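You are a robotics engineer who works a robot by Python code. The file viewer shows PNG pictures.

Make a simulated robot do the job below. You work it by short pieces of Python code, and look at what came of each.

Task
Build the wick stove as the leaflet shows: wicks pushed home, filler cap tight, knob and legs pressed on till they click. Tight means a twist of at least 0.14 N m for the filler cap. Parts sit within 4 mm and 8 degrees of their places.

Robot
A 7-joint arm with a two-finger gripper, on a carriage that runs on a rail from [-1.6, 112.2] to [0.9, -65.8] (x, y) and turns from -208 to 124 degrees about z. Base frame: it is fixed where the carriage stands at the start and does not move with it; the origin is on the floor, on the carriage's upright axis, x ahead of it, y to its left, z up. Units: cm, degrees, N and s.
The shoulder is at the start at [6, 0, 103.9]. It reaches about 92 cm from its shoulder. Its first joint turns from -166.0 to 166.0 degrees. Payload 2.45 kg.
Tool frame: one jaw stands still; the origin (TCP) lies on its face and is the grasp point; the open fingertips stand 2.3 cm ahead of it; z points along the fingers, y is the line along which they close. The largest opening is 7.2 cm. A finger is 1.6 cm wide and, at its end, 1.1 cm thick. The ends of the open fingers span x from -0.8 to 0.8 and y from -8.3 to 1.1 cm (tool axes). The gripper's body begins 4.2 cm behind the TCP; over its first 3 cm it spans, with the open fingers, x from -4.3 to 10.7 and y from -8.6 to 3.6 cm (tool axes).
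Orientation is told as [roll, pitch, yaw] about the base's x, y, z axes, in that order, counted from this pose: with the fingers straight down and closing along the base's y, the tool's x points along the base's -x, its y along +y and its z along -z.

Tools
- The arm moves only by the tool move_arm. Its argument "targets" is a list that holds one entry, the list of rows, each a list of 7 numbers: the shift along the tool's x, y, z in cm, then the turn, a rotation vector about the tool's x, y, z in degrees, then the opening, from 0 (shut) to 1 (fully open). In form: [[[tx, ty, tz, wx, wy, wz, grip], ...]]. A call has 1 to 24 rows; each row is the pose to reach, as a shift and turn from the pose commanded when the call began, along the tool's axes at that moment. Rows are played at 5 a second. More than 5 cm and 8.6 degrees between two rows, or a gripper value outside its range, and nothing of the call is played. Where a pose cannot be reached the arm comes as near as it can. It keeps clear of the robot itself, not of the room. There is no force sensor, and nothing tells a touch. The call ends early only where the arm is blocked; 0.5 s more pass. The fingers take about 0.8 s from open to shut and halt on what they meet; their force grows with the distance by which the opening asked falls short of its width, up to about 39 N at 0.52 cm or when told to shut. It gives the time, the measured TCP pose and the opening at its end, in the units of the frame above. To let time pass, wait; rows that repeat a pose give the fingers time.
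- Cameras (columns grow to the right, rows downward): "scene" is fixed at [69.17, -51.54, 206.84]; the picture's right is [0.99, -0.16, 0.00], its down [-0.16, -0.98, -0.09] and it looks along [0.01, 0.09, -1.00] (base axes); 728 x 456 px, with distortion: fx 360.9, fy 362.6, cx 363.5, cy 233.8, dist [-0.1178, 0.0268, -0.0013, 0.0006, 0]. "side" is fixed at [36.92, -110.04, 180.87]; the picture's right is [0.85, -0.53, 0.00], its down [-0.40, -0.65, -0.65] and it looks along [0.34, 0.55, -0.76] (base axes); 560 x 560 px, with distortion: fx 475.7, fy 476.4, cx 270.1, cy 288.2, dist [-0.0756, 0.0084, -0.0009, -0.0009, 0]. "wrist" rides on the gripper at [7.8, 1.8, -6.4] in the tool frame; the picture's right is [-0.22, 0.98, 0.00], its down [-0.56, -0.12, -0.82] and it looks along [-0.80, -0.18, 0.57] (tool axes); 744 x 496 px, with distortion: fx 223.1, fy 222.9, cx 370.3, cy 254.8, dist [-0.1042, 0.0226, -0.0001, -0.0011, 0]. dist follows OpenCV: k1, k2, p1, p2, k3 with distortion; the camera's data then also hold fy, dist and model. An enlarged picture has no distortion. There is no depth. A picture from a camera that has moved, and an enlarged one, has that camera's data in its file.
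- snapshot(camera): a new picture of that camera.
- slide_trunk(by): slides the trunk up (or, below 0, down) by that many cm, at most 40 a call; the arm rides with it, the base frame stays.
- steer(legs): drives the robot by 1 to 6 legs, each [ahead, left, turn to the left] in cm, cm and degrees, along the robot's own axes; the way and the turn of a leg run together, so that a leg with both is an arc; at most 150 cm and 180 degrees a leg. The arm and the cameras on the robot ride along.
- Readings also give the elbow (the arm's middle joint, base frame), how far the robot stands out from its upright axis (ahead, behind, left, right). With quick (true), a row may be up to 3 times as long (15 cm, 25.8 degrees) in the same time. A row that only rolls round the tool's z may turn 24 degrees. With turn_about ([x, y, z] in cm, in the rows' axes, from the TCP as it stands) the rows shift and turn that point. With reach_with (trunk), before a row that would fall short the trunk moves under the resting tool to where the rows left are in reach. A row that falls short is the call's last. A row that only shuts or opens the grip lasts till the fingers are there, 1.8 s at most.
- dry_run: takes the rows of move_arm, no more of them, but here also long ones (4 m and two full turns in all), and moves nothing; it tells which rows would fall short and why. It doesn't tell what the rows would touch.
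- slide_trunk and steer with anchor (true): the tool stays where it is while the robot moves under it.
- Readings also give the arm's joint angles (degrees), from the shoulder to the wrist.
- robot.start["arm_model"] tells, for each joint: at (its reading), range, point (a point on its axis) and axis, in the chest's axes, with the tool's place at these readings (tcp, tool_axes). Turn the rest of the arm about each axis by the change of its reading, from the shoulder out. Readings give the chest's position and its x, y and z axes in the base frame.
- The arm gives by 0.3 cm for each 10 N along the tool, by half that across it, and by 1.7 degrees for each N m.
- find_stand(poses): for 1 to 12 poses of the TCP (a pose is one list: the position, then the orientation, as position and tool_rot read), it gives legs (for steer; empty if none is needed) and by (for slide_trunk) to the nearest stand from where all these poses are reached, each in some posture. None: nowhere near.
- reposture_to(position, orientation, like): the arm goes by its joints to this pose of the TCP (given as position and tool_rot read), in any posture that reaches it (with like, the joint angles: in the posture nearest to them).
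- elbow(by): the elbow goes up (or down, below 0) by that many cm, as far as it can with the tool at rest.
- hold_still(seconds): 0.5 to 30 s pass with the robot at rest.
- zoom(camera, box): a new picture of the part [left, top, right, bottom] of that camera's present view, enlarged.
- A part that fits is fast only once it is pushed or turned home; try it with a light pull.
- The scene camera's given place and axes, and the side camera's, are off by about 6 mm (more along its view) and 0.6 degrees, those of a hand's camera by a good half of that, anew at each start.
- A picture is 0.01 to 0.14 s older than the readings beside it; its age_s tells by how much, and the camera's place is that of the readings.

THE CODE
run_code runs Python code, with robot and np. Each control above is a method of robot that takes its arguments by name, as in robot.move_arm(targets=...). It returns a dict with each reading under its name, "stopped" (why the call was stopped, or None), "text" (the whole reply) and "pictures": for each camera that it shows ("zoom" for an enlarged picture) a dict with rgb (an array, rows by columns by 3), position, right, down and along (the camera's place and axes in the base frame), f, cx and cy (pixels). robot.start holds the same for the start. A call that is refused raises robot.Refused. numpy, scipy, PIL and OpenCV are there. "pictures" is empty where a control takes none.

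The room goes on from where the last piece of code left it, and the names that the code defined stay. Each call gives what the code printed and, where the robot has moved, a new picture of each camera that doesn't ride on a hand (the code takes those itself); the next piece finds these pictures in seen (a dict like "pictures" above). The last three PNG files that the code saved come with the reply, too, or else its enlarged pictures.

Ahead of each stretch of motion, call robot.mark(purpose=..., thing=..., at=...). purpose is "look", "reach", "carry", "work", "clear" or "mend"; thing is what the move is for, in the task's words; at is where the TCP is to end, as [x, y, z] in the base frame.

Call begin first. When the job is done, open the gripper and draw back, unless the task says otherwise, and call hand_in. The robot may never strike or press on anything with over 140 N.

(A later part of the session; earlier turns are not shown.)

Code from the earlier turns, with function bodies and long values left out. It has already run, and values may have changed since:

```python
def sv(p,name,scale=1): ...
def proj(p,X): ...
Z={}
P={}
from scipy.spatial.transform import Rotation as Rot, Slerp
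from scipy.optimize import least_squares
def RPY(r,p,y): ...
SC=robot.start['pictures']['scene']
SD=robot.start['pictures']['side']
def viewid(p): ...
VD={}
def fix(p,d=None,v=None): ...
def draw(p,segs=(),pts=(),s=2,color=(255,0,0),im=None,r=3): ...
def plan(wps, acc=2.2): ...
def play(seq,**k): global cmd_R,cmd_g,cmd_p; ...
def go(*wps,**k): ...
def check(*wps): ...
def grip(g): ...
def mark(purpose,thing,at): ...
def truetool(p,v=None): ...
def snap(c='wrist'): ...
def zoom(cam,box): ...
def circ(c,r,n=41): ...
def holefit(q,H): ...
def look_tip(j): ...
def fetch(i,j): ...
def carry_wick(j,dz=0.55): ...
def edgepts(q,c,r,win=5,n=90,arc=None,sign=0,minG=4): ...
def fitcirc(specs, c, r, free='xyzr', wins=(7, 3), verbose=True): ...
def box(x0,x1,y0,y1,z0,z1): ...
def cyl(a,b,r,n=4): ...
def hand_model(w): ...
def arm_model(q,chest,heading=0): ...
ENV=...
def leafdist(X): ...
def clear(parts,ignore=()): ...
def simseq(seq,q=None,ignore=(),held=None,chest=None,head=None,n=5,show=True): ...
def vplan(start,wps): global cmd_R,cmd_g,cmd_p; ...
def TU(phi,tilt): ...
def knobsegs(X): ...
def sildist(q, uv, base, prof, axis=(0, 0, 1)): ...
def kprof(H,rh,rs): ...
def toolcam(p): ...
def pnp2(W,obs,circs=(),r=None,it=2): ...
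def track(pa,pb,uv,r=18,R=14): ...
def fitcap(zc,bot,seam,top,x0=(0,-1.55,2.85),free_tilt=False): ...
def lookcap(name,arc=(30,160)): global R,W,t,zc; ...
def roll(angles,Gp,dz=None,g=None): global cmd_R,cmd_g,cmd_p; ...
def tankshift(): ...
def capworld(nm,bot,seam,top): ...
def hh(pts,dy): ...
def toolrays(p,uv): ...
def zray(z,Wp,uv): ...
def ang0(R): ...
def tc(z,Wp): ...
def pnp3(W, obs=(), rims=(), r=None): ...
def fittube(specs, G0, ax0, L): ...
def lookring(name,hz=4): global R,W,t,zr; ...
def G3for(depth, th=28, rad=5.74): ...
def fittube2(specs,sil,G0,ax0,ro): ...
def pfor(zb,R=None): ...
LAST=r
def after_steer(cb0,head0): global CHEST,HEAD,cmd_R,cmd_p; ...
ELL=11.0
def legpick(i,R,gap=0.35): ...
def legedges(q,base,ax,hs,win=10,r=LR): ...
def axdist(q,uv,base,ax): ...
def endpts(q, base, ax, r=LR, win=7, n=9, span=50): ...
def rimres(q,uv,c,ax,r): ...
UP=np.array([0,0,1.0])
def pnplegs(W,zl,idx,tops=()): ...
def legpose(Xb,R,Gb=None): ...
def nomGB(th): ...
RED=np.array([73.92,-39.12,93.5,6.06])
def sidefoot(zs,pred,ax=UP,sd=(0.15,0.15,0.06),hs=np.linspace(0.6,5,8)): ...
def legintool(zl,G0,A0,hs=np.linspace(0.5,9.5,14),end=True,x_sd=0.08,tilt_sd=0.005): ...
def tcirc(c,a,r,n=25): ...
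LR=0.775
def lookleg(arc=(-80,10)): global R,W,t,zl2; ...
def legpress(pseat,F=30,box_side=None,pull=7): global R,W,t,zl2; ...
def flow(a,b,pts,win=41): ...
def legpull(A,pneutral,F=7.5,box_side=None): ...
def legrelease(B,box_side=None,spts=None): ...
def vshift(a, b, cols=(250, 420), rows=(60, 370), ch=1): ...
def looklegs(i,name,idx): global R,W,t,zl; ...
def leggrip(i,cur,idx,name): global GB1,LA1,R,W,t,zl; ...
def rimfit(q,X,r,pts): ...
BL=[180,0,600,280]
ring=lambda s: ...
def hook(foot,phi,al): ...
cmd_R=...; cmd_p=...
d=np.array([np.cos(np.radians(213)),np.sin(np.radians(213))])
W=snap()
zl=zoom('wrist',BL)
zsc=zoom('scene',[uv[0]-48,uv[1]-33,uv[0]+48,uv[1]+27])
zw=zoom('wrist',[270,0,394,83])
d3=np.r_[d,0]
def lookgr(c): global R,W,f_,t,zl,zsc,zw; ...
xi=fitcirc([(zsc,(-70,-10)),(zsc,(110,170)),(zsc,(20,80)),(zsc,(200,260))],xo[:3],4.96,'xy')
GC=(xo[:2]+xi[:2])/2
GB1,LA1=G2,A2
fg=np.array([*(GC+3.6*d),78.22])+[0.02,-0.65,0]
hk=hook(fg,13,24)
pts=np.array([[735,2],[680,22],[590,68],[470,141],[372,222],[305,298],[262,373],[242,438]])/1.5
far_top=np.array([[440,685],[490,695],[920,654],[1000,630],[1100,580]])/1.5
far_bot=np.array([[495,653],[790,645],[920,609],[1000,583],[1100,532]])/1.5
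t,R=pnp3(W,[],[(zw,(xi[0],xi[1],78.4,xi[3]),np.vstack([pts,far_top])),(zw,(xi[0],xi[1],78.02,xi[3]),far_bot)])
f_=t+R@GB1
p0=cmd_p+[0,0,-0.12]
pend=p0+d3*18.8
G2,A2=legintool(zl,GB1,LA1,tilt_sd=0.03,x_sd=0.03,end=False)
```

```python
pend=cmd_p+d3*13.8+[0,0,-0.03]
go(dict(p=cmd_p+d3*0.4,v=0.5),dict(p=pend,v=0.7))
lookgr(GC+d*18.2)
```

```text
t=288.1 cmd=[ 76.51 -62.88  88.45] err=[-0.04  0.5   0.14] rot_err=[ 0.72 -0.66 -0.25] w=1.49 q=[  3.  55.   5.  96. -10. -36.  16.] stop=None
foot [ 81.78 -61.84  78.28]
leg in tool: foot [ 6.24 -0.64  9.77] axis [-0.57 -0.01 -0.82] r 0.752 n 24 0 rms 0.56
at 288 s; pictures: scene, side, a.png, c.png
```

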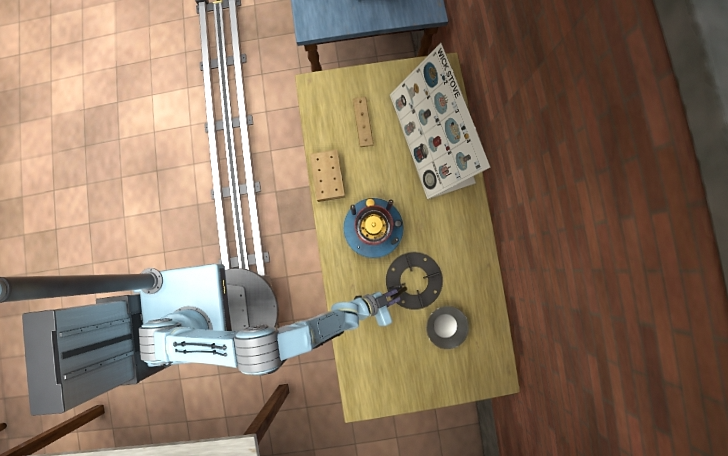

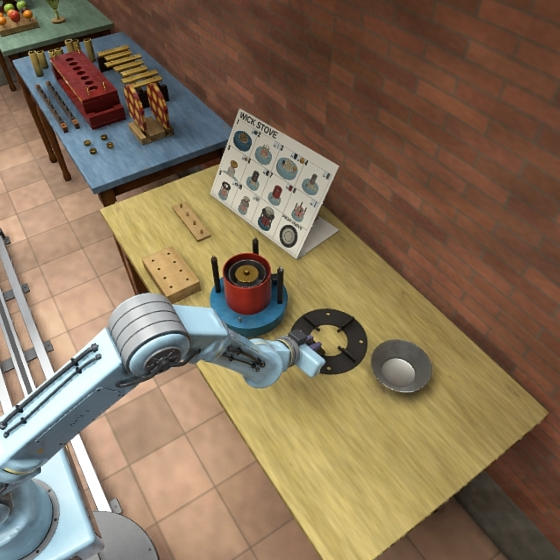

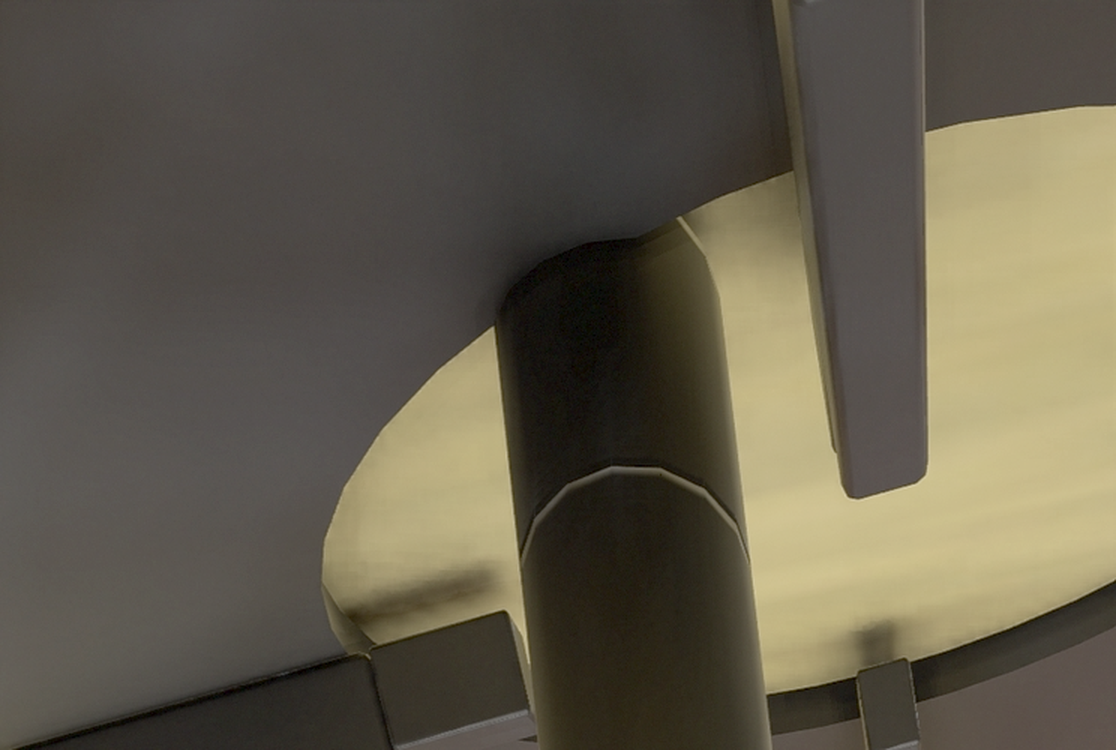

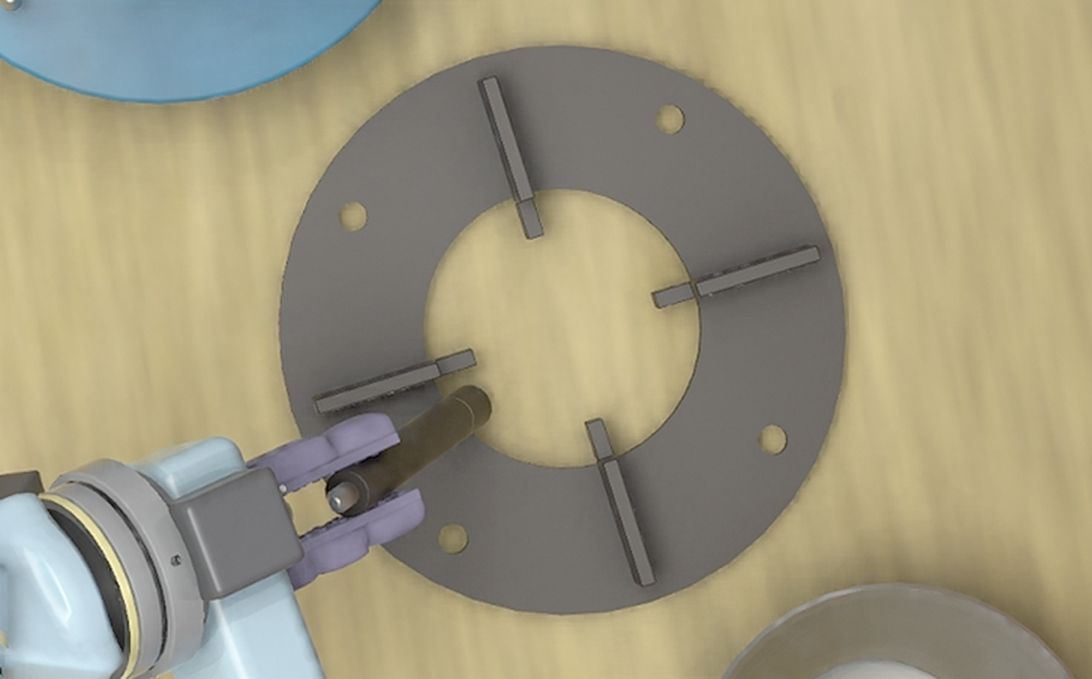

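```python
xo=fitcirc([(zsc,(-120,190))],[85.5,-59.3,78.4],10.2,'xy',wins=(14,7,3)); GC=xo[:2].copy(); ENV['grate']=(*GC,10.2,78.02,80.0)
def pivoted(G0,A0,dl):
    Rp=Rot.from_rotvec([0,np.radians(dl),0]).as_matrix(); c=G0+A0*ELL; return c+Rp@(G0-c),Rp@A0
def seamrow(q,G,A,s=2.0):
    e1=np.cross(A,[0,1,0]); e1/=np.linalg.norm(e1); e2=np.cross(A,e1); a=np.linspace(0,2*np.pi,181)
    uv=proj(q,G+A*s+0.78*(np.outer(np.cos(a),e1)+np.outer(np.sin(a),e2))); return uv[uv[:,1].argmin()]*1.5
for dl in (0,-1,-2,-3,-4): print(dl,seamrow(toolcam(zw),*pivoted(GB1,LA1,dl)))
```

```text
circle [ 85.99 -59.35  78.4   10.2 ] n 90 mad 0.014
0 [610.4  412.43]
-1 [618.54 436.14]
-2 [626.48 459.57]
-3 [634.25 482.73]
-4 [641.83 505.62]
at 288 s; pictures: none, as the robot has not moved
```

```python
GB1,LA1=pivoted(GB1,LA1,-2.4); GB1[1]=-0.75; LA1[1]=0; LA1/=np.linalg.norm(LA1)
th=np.degrees(np.arctan2(-LA1[0],-LA1[2])); print(GB1,th)
held=np.vstack(cyl(GB1,GB1+LA1*8,0.78,9))
S3=np.array([*P['stud3'][:2],83.0]); RP=TU(30,th)
pp=legpose(S3,RP,GB1); off=np.array([-0.05,0.4,0.0]); ph=pp-off+[0,0,2.35]
w=[dict(p=cmd_p+[0.4,0.25,1.0],v=1.8,b=0.5),dict(p=cmd_p+[0,0.5,5.0],v=4,b=2.5),dict(p=ph+[-1.5,-3.5,1.8],R=RP,b=2),dict(p=ph+[0,0,0.6],v=2,b=0.5),dict(p=ph,v=1)]
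seq=plan(w); q=simseq(seq[2:],held=held,n=8); check(*w)
for s in seq: print(np.round(s[0]+s[1]@GB1,1),end=' ')
simseq([(pp,RP,0.33)],q=q,n=5)
```

```text
[ 5.86 -0.75 10.02] 32.34825584137794
 rows 7 ikerr 0.00 q_end [ -0.  42.  25.  96. -38.  17.  10.] q4min 96 q7 8..16 | held/stud3 0.6@6, held/tube3 1.9@6, fixed/tube3 2.1@6, moving/tube3 2.2@6, held/tank 2.4@6, held/tube2 3.1@6, fixed/tube2 3.6@6, moving/tube2 3.7@6
9 rows; every row is in reach
[ 82.4 -62.1  80. ] [ 81.5 -61.3  82.9] [ 78.1 -58.4  84.1] [ 74.2 -55.1  85. ] [ 70.2 -52.   86. ] [ 67.4 -49.4  86.8] [ 67.2 -47.8  86.7] [ 67.9 -46.1  86.1] [ 68.1 -45.6  85.4]  rows 1 ikerr 0.00 q_end [ -3.  44.  22.  97. -38.  14.  13.] q4min 97 q7 13..13 | fixed/tube3 0.7@0, moving/tube3 1.7@0, fixed/tube2 2.0@0, moving/tube2 3.0@0, fixed/spr 3.9@0
at 288 s; pictures: scene, side
```

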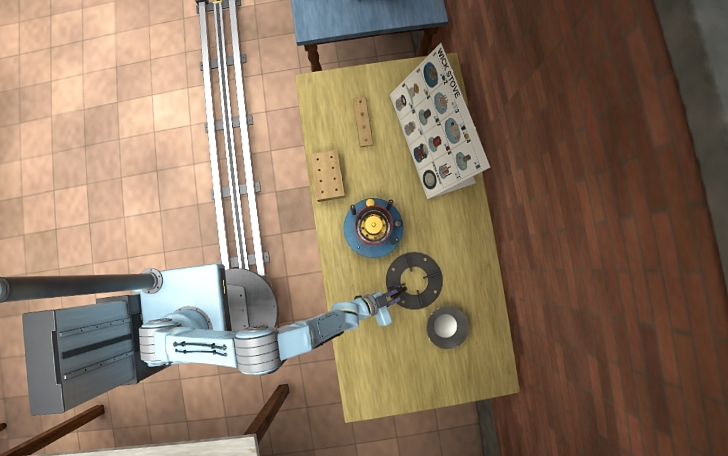

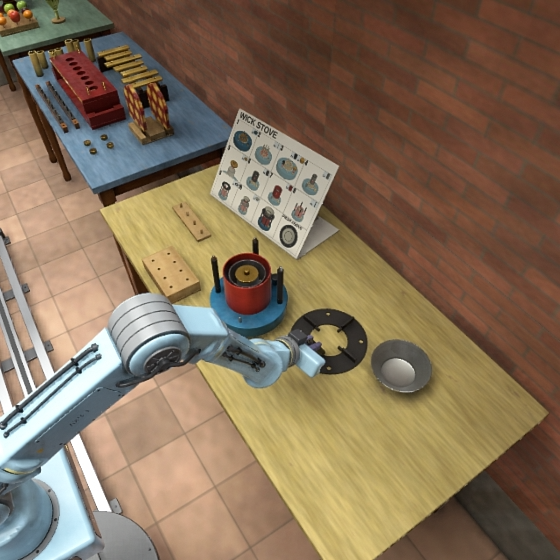

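```python
RP=TU(37,th); pp=legpose(S3,RP,GB1); off=np.array([-0.08,0.35,0.0]); ph=pp-off+[0,0,2.4]
w=[dict(p=cmd_p+[0.4,0.25,1.0],v=1.8,b=0.5),dict(p=cmd_p+[0,0.5,6.0],v=4,b=2.5),dict(p=ph+[-1.5,-3.5,1.8],R=RP,b=2),dict(p=ph+[0,0,0.6],v=2,b=0.5),dict(p=ph,v=1)]
seq=plan(w); q=simseq(seq[2:],held=held,n=8); simseq([(pp,RP,0.33)],q=q,n=5)
mark('carry','leg',pp)
play(seq)
uv=proj(fix(SD),S3+[0,0,1.5])[0]; bs3=[uv[0]-25,uv[1]-30,uv[0]+25,uv[1]+20]
W=snap(); zl2=zoom('wrist',BL); zw=zoom('wrist',[270,0,394,83]); zs=zoom('side',bs3)
GB1,LA1=legintool(zl2,GB1,LA1,tilt_sd=0.02,x_sd=0.03)
sv((255*(zw['rgb']/255.)**0.6).astype(np.uint8),'a.png',1.5); sv(zl2,'b.png',1.5); sv((255*(zs['rgb']/255.)**0.6).astype(np.uint8),'c.png',1.5)
```

```text
rows 8 ikerr 0.00 q_end [  8.  45.  37.  95. -47.  22.   6.] q4min 95 q7 4..17 | held/stud3 0.7@7, held/tube3 1.9@7, fixed/tube3 2.2@7, moving/tube3 2.3@7, held/tank 2.5@7, held/tube2 3.1@7, fixed/tube2 3.7@7, moving/tube2 3.8@7
 rows 1 ikerr 0.00 q_end [  6.  47.  33.  96. -48.  18.  10.] q4min 96 q7 10..10 | fixed/tube3 0.9@0, moving/tube3 1.5@0, fixed/tube2 2.2@0, moving/tube2 2.7@0, fixed/spr 4.1@0
t=290.6 cmd=[ 67.31 -45.19  97.  ] err=[-0.06  0.44  0.2 ] rot_err=[ 0.35 -0.18  0.01] w=1.49 q=[  6.  45.  34.  95. -42.  20.   3.] stop=None
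leg in tool: foot [ 5.87 -0.75 10.01] axis [-0.54  0.   -0.84] r 0.740 n 28 9 rms 0.55
at 291 s; pictures: scene, side, a.png, b.png, c.png
```

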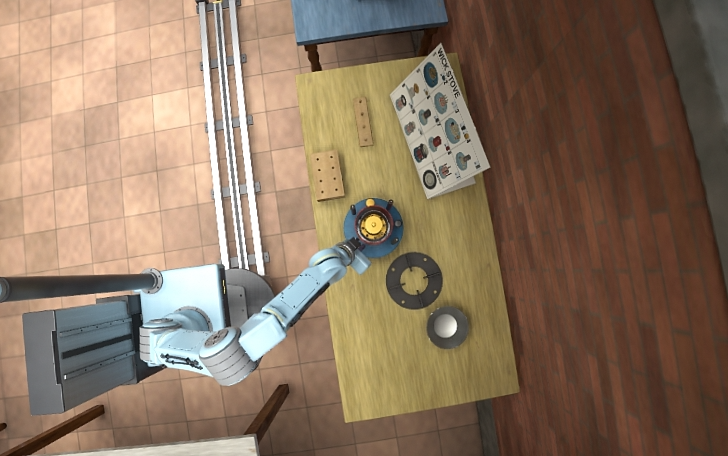

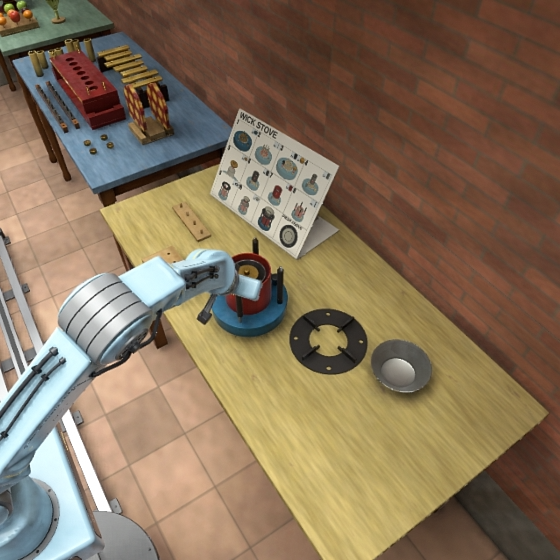

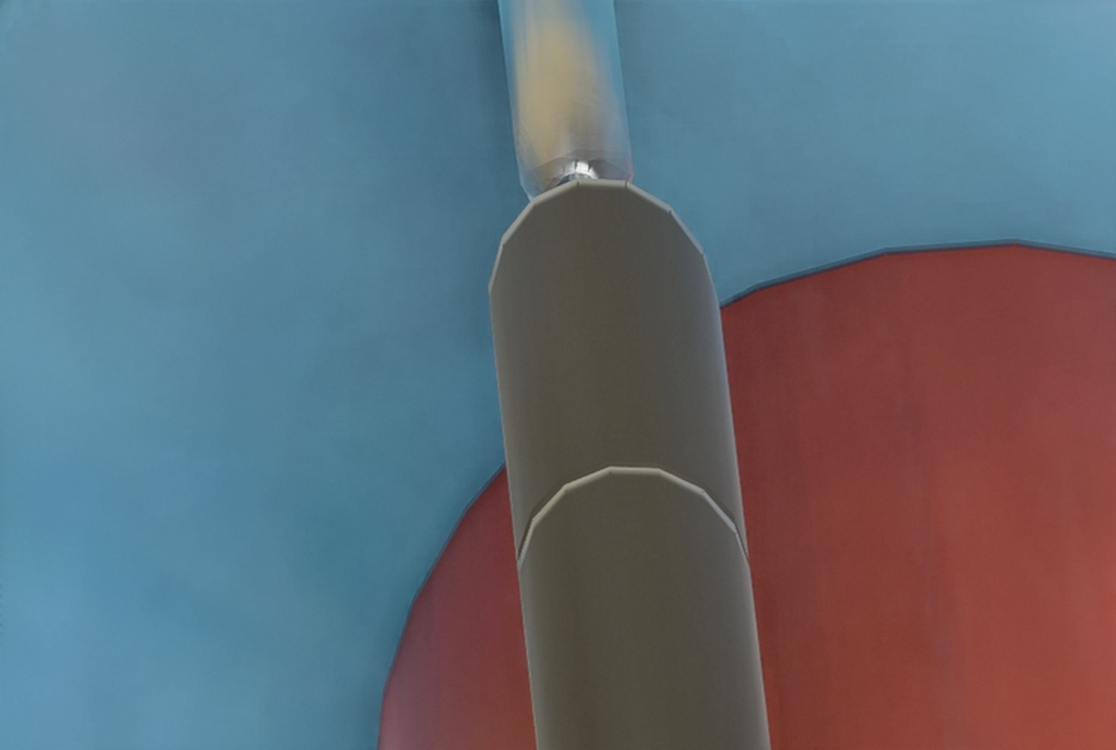

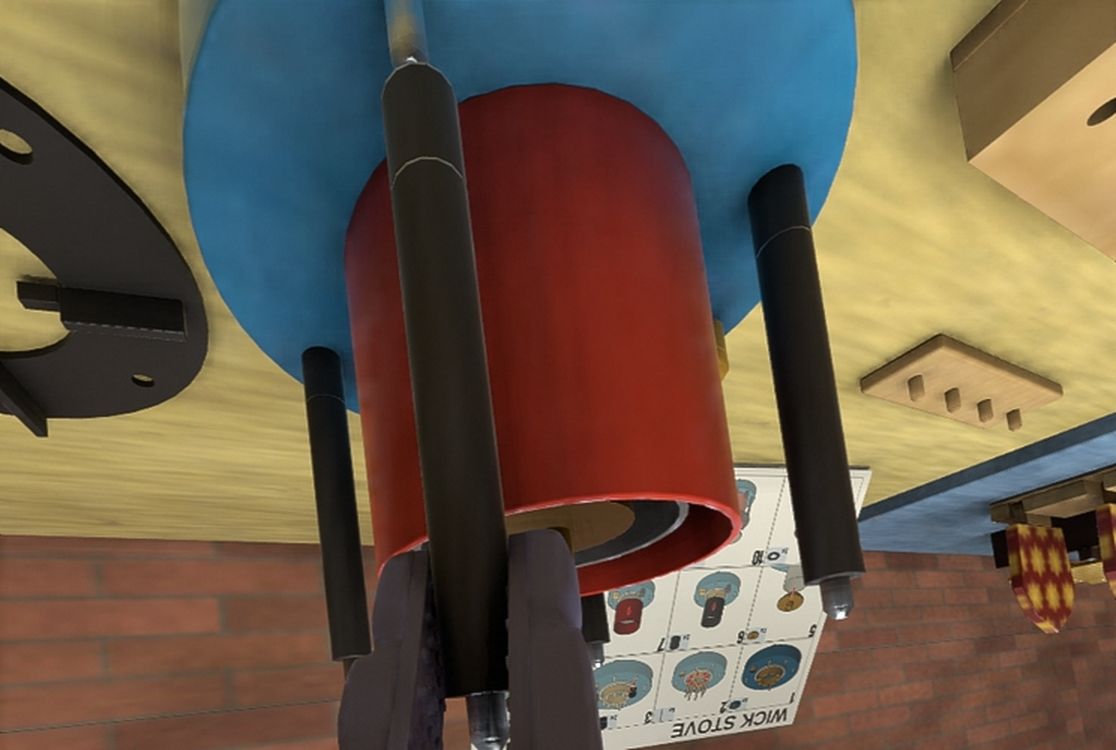

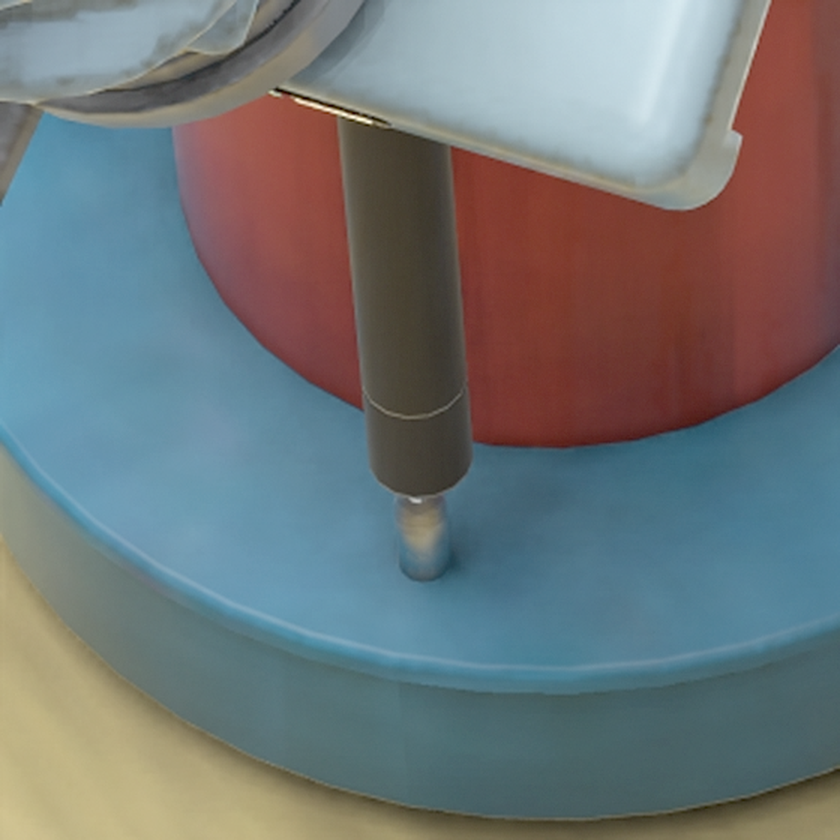

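```python
STUD=[np.array([68.0,-33.15]),np.array([79.97,-33.13]),np.array([80.01,-45.14]),np.array([68.01,-45.20])]
def pnpstove(W,zl,idx,arc=(150,290),hs=np.linspace(0.5,11.5,14)):
    rp=np.array(LAST['position']); rR=RPY(*LAST['tool_rot']); v=np.zeros(6); VD[viewid(W)]=v
    for win in (10,4):
        q=fix(zl); E=[(i,legedges(q,[*STUD[i],83.0],UP,hs,win)) for i in idx]; B=[(i,endpts(q,[*STUD[i],83.0],UP,win=min(win,7))) for i in idx]
        er=edgepts(q,RED[:3],RED[3],win=min(win,5),n=20,arc=arc) if arc else []
        def f(v):
            out=[v/[.1,.1,.1,.12,.12,.12]]; t,R=truetool(W,v); out+=[(t-rp)/0.1,np.degrees(Rot.from_matrix(R@rR.T).as_rotvec())/0.12]; q=fix(zl,None,v)
            for i,e in E:
                if len(e): out.append((axdist(q,e,[*STUD[i],83.0],UP)-LR)/0.07)
            for i,e in B:
                if len(e): out.append(rimres(q,e,np.array([*STUD[i],83.0]),UP,LR)/0.06)
            if len(er): out.append(rimres(q,er,np.array(RED[:3]),UP,RED[3])/0.15)
            return np.concatenate(out)
        s=least_squares(f,v,loss='soft_l1',f_scale=1.0); v=s.x; VD[viewid(W)]=v
    t,R=truetool(W); print('pnp rms=%.2f'%np.sqrt(np.mean(s.fun[12:]**2)),'true-cmd',t-cmd_p,'rot',np.degrees(Rot.from_matrix(R@cmd_R.T).as_rotvec()))
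    return t,R
t,R=pnpstove(W,zl2,[0,2],arc=(130,215)); f_=t+R@GB1; print('wrist foot',f_,R@LA1)
fs=sidefoot(zs,f_)
pts=np.array([[400,560],[407,574],[424,581],[441,575],[449,558]])/1.5
print('stud by side',rimfit(fix(zs),S3,0.39,pts), S3)
im=draw(fix(zl2),[circ([*STUD[i],z],0.78) for i in (0,2) for z in (83,85,95.5)]+[circ(RED[:3],RED[3])]+[circ(f_+[0,0,z],0.78) for z in (0,2,12.5)]+[circ(S3+[0,0,1.3],0.39)],[S3+[0,0,1.72]],s=2,color=(0,255,255)); sv(im,'a.png')
im=draw(fix(zs),[circ(S3,0.39),circ(fs,0.78),circ(fs+[0,0,2],0.78)],[],s=2,color=(0,255,255)); sv(im,'b.png')
```

```text
pnp rms=0.31 true-cmd [-0.06  0.51  0.05] rot [ 0.37 -0.23  0.12]
wrist foot [ 68.07 -44.97  85.45] [-0.   -0.01  1.  ]
side foot [ 68.15 -45.03  85.43] n 14 9
stud by side (array([ 68.01, -45.16]), array([-0.01, -0.02,  0.01, -0.  , -0.02])) [ 68.01 -45.2   83.  ]
at 291 s; pictures: a.png, b.png
```

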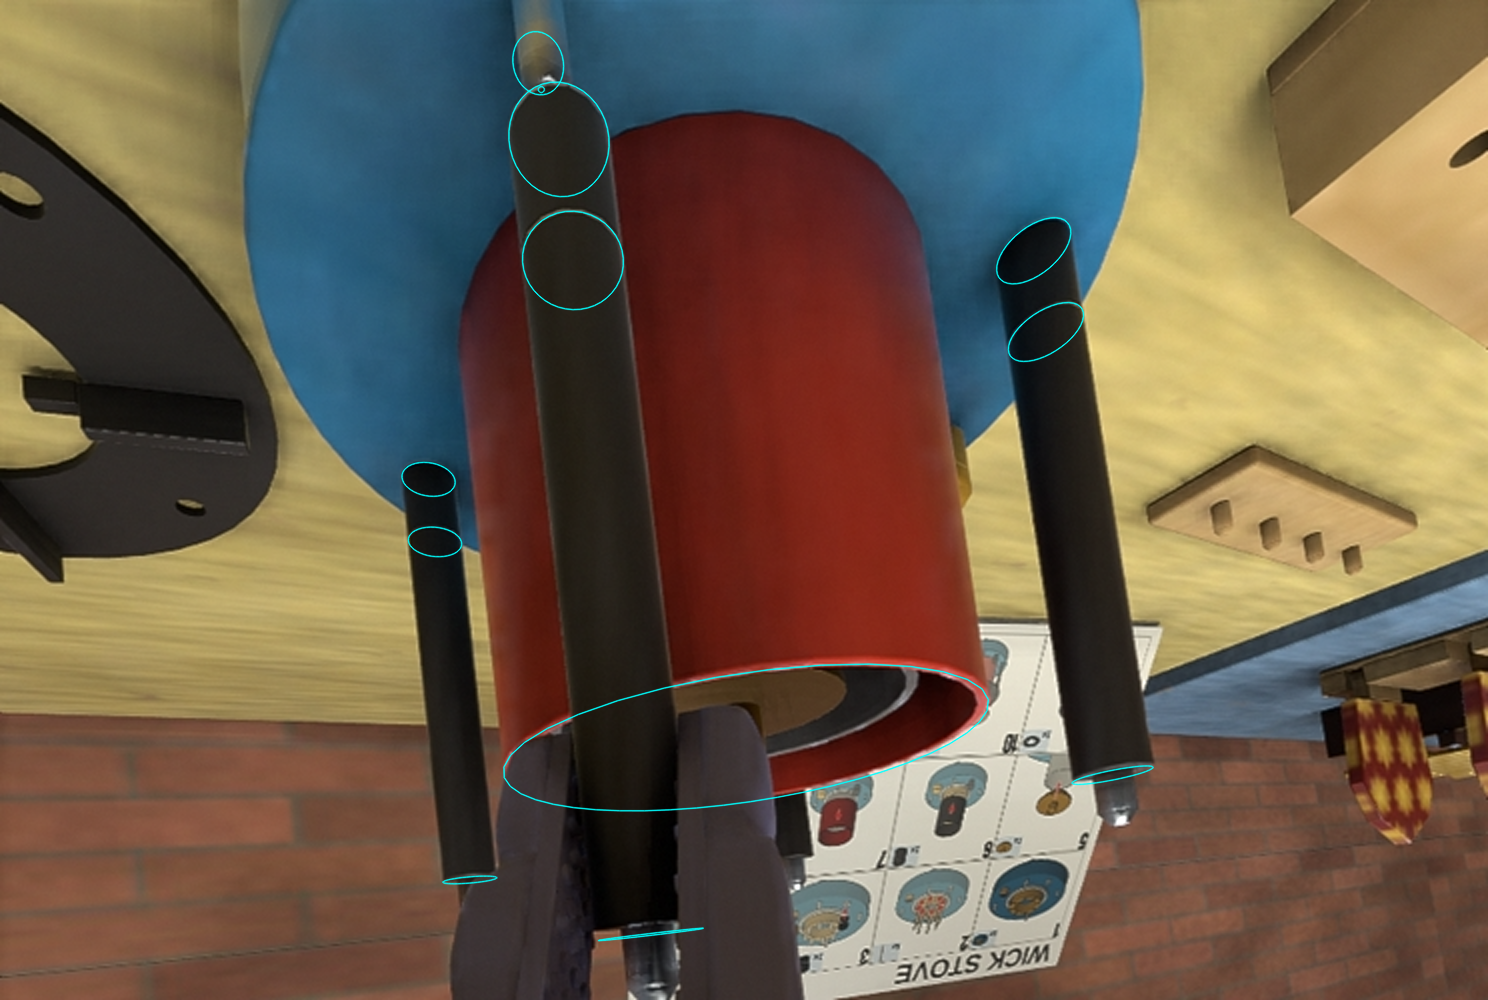

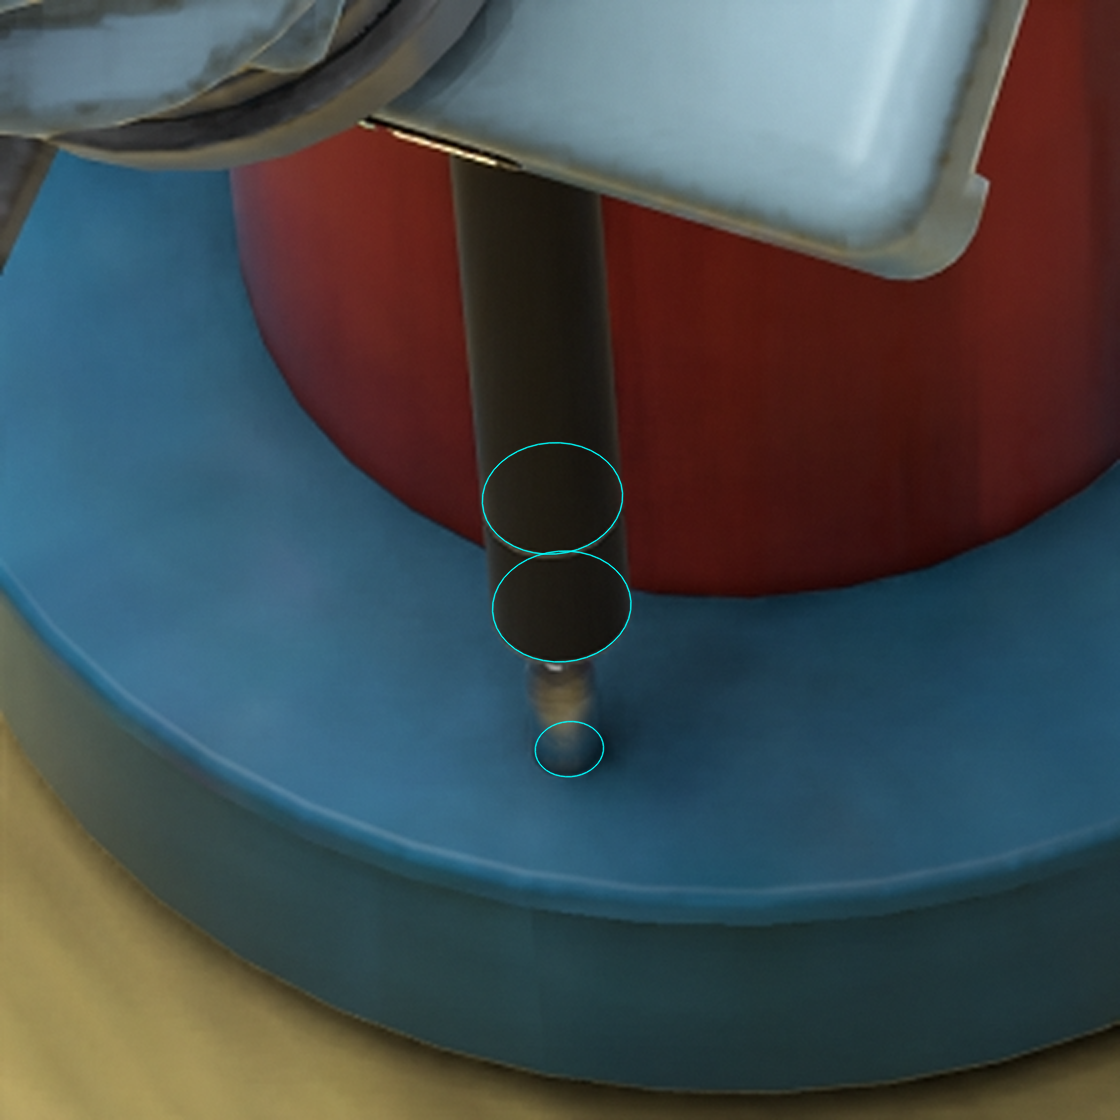

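```python
p0=cmd_p+[-0.09,-0.17,0]
go(dict(p=p0+[0,0,-0.25],v=1,b=0.1),dict(p=p0+[0,0,-1.4],v=0.7))
W=snap(); zl2=zoom('wrist',BL); zw=zoom('wrist',[270,0,394,83]); zs=zoom('side',bs3)
G2,A2=legintool(zl2,GB1,LA1,tilt_sd=0.02,x_sd=0.03)
t,R=pnpstove(W,zl2,[0,2],arc=None); f_=t+R@GB1; print(f_); fs=sidefoot(zs,f_)
sv((255*(np.hstack([zw['rgb'],zs['rgb'][:zw['rgb'].shape[0]]])/255.)**0.6).astype(np.uint8),'a.png',1.2)
```

```text
t=291.5 cmd=[ 67.22 -45.36  95.6 ] err=[0.1  0.51 0.17] rot_err=[0.42 0.   0.01] w=1.49 q=[  5.  45.  33.  96. -42.  18.   4.] stop=None
leg in tool: foot [ 5.87 -0.75 10.02] axis [-0.54  0.   -0.84] r 0.740 n 28 9 rms 0.53
pnp rms=0.30 true-cmd [-0.04  0.49  0.11] rot [ 0.41 -0.05  0.1 ]
[ 67.97 -45.15  84.11]
side foot [ 68.04 -45.22  84.1 ] n 15 9
at 291 s; pictures: scene, side, a.png
```

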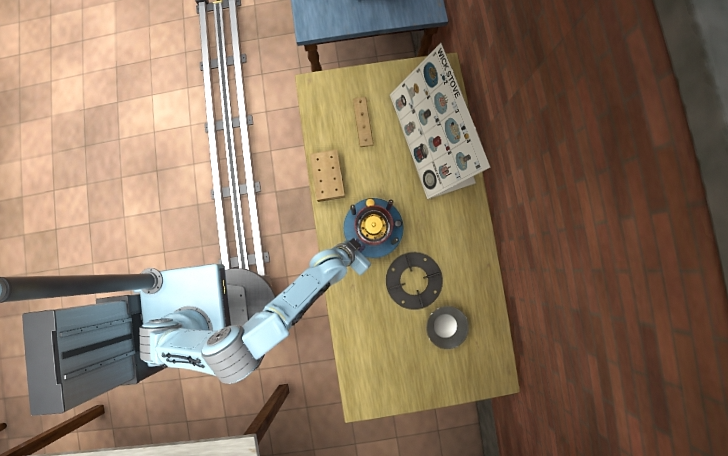

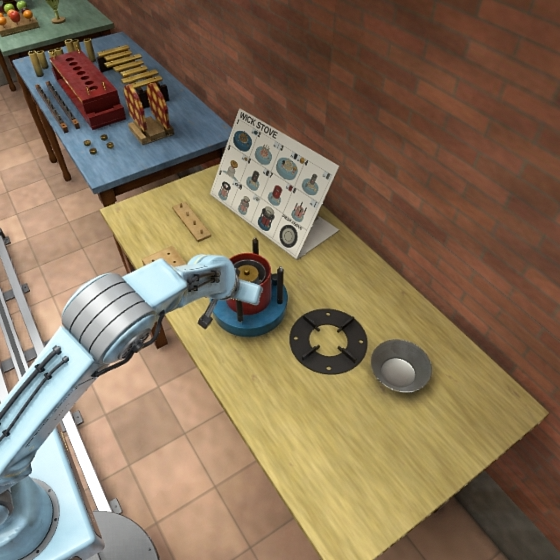

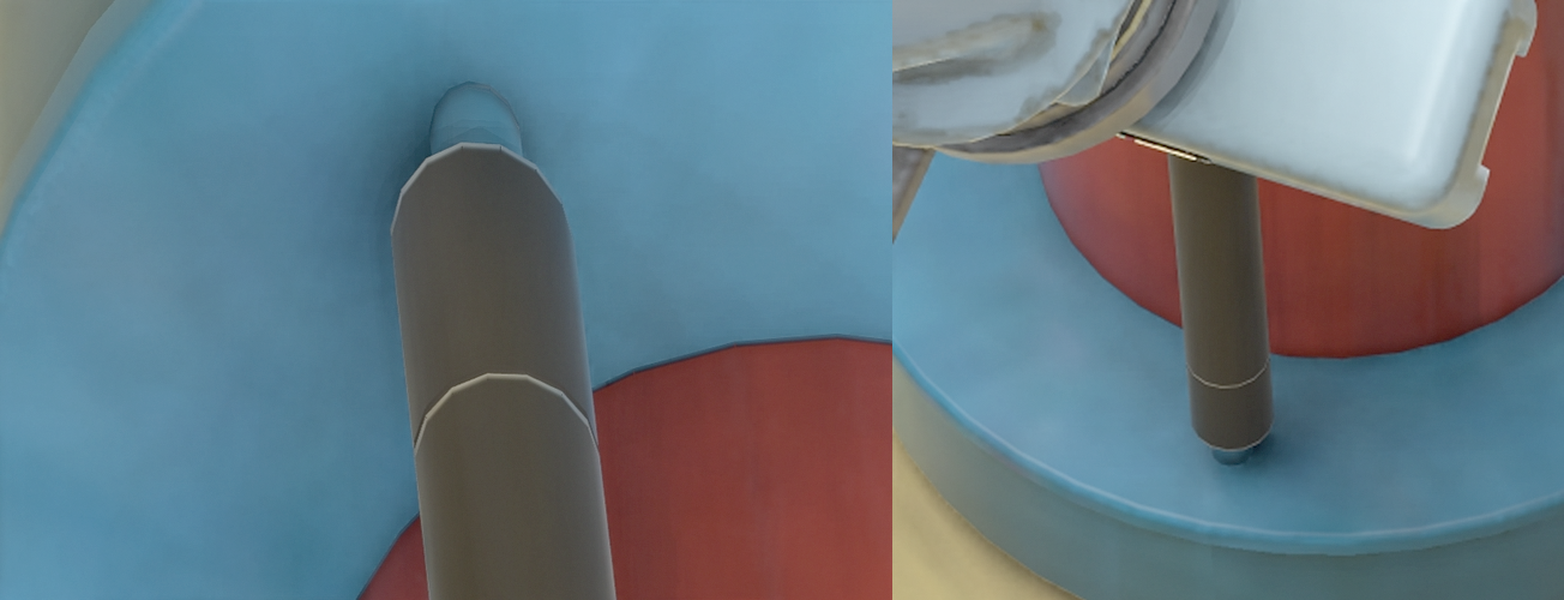

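```python
pseat=cmd_p+[0,0,-1.08]
A=legpress(pseat,31,bs3)
A['zf']=zoom('wrist',[270,0,394,83]); zl2=zoom('wrist',BL)
print(A['p'],A['e'],pseat)
G2,A2=legintool(zl2,GB1,LA1,tilt_sd=0.02,x_sd=0.03); fs=sidefoot(A['s'],S3)
t,R=pnpstove(A['W'],zl2,[0,2],arc=None); print(t+R@G2, R@A2)
sv((255*(np.hstack([A['zf']['rgb'][:480],A['s']['rgb'][80:]])/255.)**0.6).astype(np.uint8),'a.png',1.2)
```

```text
t=293.0 cmd=[ 67.39 -45.24  93.72] err=[-0.17  0.37  1.03] rot_err=[-0.1  -0.01 -0.15] w=1.49 q=[  4.  46.  31.  96. -42.  17.   5.] stop=None
[ 67.22 -44.87  94.75] [-0.17  0.37  1.03] [ 67.22 -45.36  94.52]
leg in tool: foot [ 5.9  -0.76  9.99] axis [-0.54  0.   -0.84] r 0.740 n 27 9 rms 0.18
side foot [ 68.   -45.17  83.  ] n 13 9
pnp rms=0.23 true-cmd [-0.26  0.46  1.01] rot [ 0.05 -0.06  0.11]
[ 67.88 -45.15  83.13] [0. 0. 1.]
at 293 s; pictures: scene, side, a.png
```

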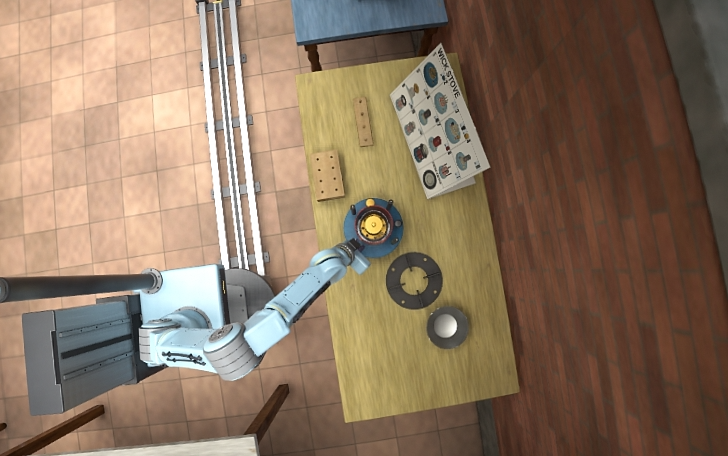

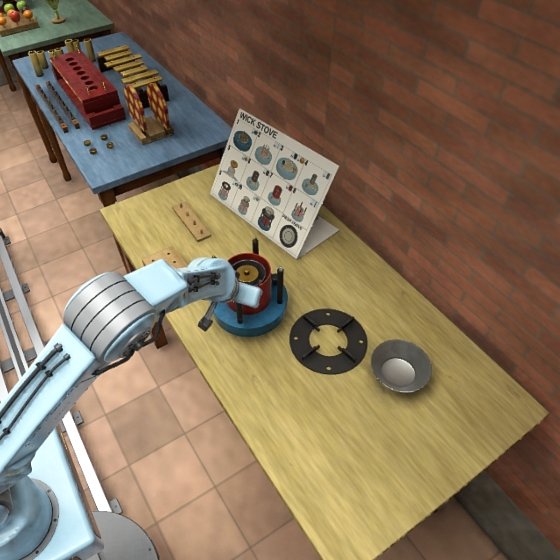

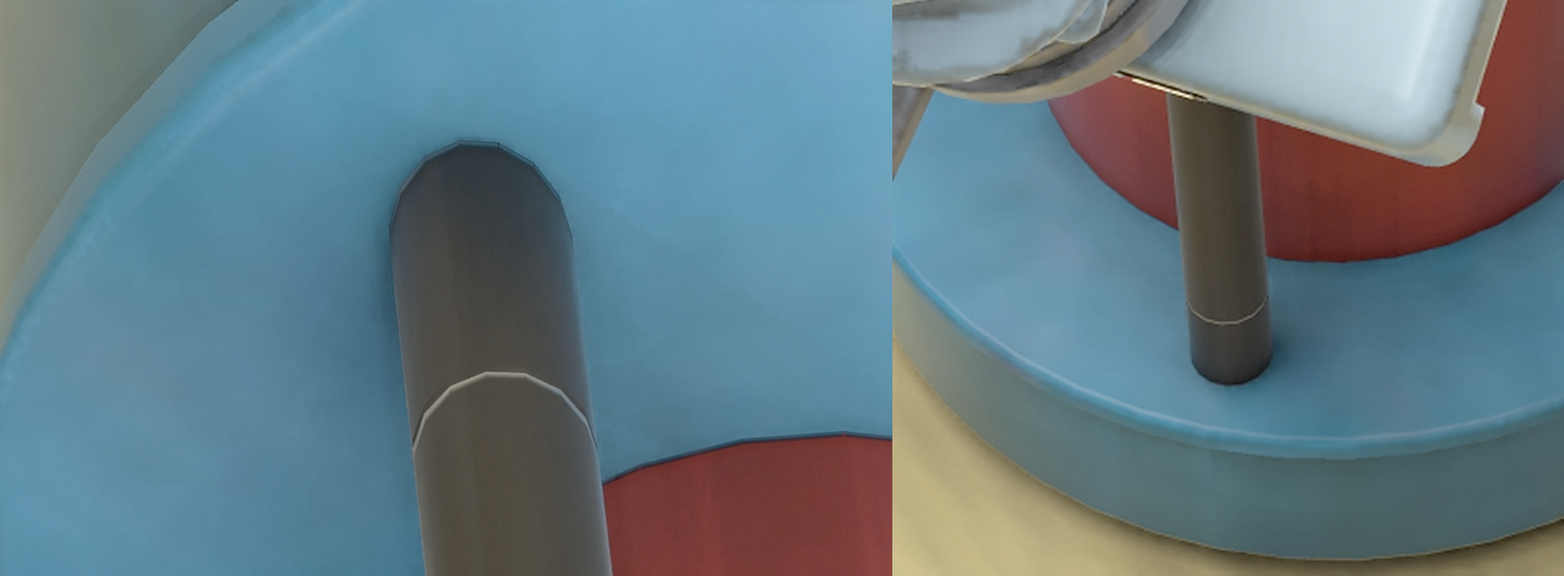

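```python
pn=np.array([67.22,-45.32,94.60])
B=legpull(A,pn,F=9.0,box_side=bs3)
print(cmd_p); print('side shift',vshift(A['s'],B['s'],cols=(210,360),rows=(250,460),ch=2)); fs=sidefoot(B['s'],S3)
```

```text
t=293.9 cmd=[ 67.17 -45.36  94.83] err=[ 0.06  0.5  -0.08] rot_err=[-0.1  -0.01 -0.15] w=1.49 q=[  4.  46.  31.  96. -42.  17.   5.] stop=None
tcp moved [0.01 0.01 0.  ]
[ 67.17 -45.36  94.83]
side shift [-0.2 -0.2]
side foot [ 68.   -45.17  83.  ] n 13 9
at 294 s; pictures: scene, side, ov.png
```

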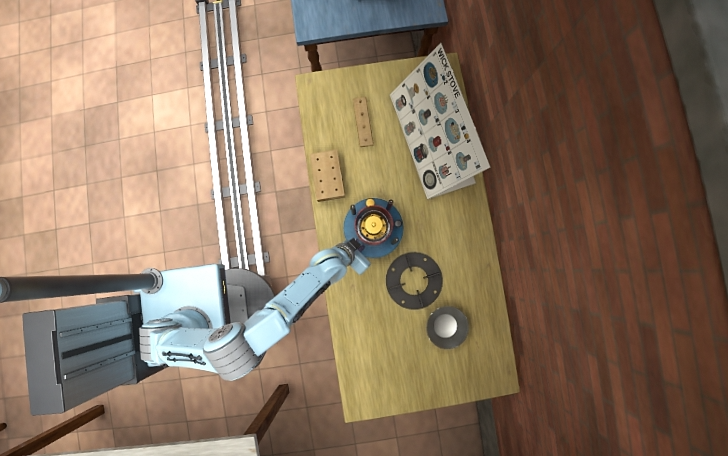

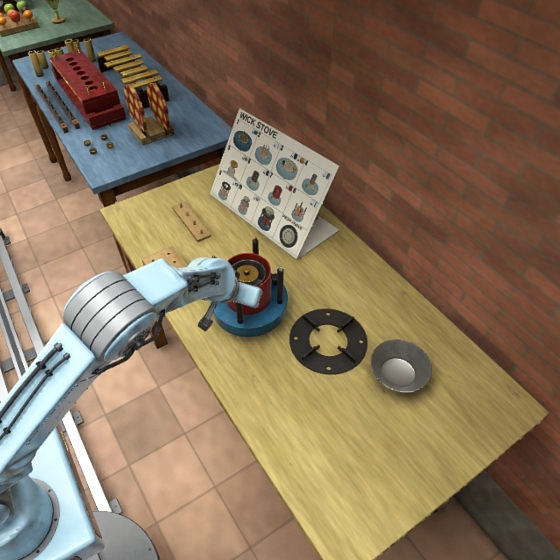

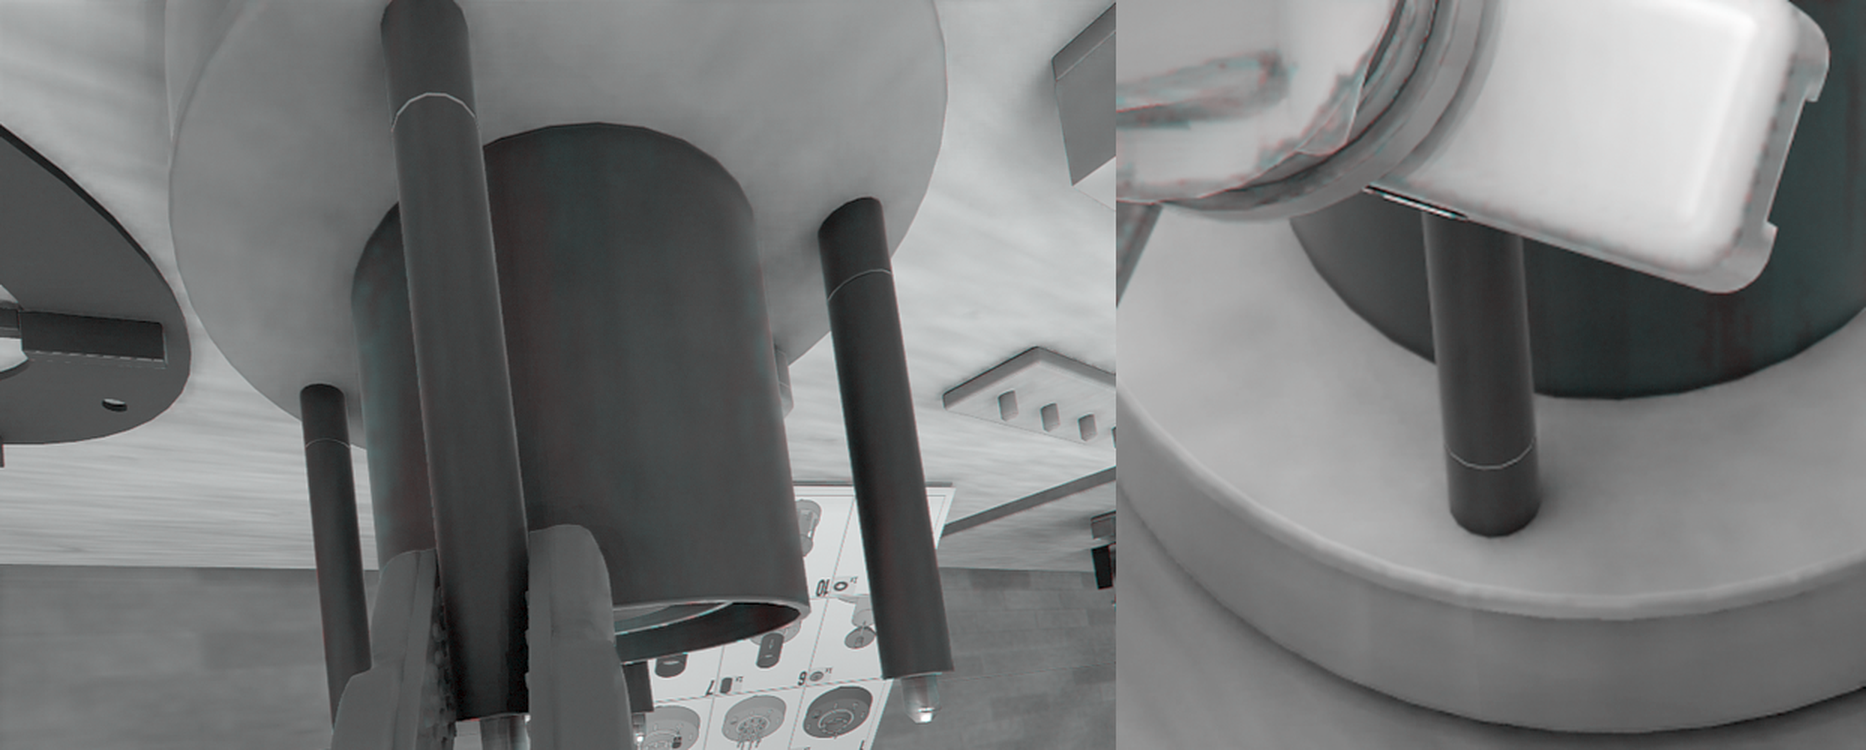

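```python
mark('clear','leg',cmd_p+[0,0,5.5])
play([(cmd_p,cmd_R,0.34)])
z2=zoom('wrist',[200,30,560,270]); s2=zoom('side',bs3)
print('hand rose by',np.round(np.array(LAST['position'])-B['p'],2))
print('side leg shift',vshift(B['s'],s2,cols=(210,360),rows=(250,460),ch=2))
a=B['z']['rgb'][430:496,280:370]; b=z2['rgb'][430:496,280:370]
im=np.hstack([a,b]); im=(255*(im/255.)**0.5).astype(np.uint8); sv(im,'a.png',8)
im=np.dstack([B['s']['rgb'][:,:,2],s2['rgb'][:,:,2],s2['rgb'][:,:,2]]); sv((255*(im/255.)**0.6).astype(np.uint8),'ov2.png',1.5)
uv=proj(fix(SC),[[*GC,78.4]])[0]; zg=zoom('scene',[uv[0]-54,uv[1]-34,uv[0]+54,uv[1]+34]); Z['gr_sc']=zg
uv=proj(fix(SD),[[*GC,78.4]])[0]; zgs=zoom('side',[uv[0]-46,uv[1]-46,uv[0]+46,uv[1]+46]); Z['gr_sd']=zgs
```

```text
t=294.9 cmd=[ 67.17 -45.36  94.83] err=[0.04 0.5  0.08] rot_err=[ 0.54 -0.16  0.02] w=2.48 q=[  4.  46.  31.  96. -41.  16.   5.] stop=None
hand rose by [-0.02  0.    0.16]
side leg shift [-0.1  0.1]
at 295 s; pictures: scene, side, a.png, ov2.png
```

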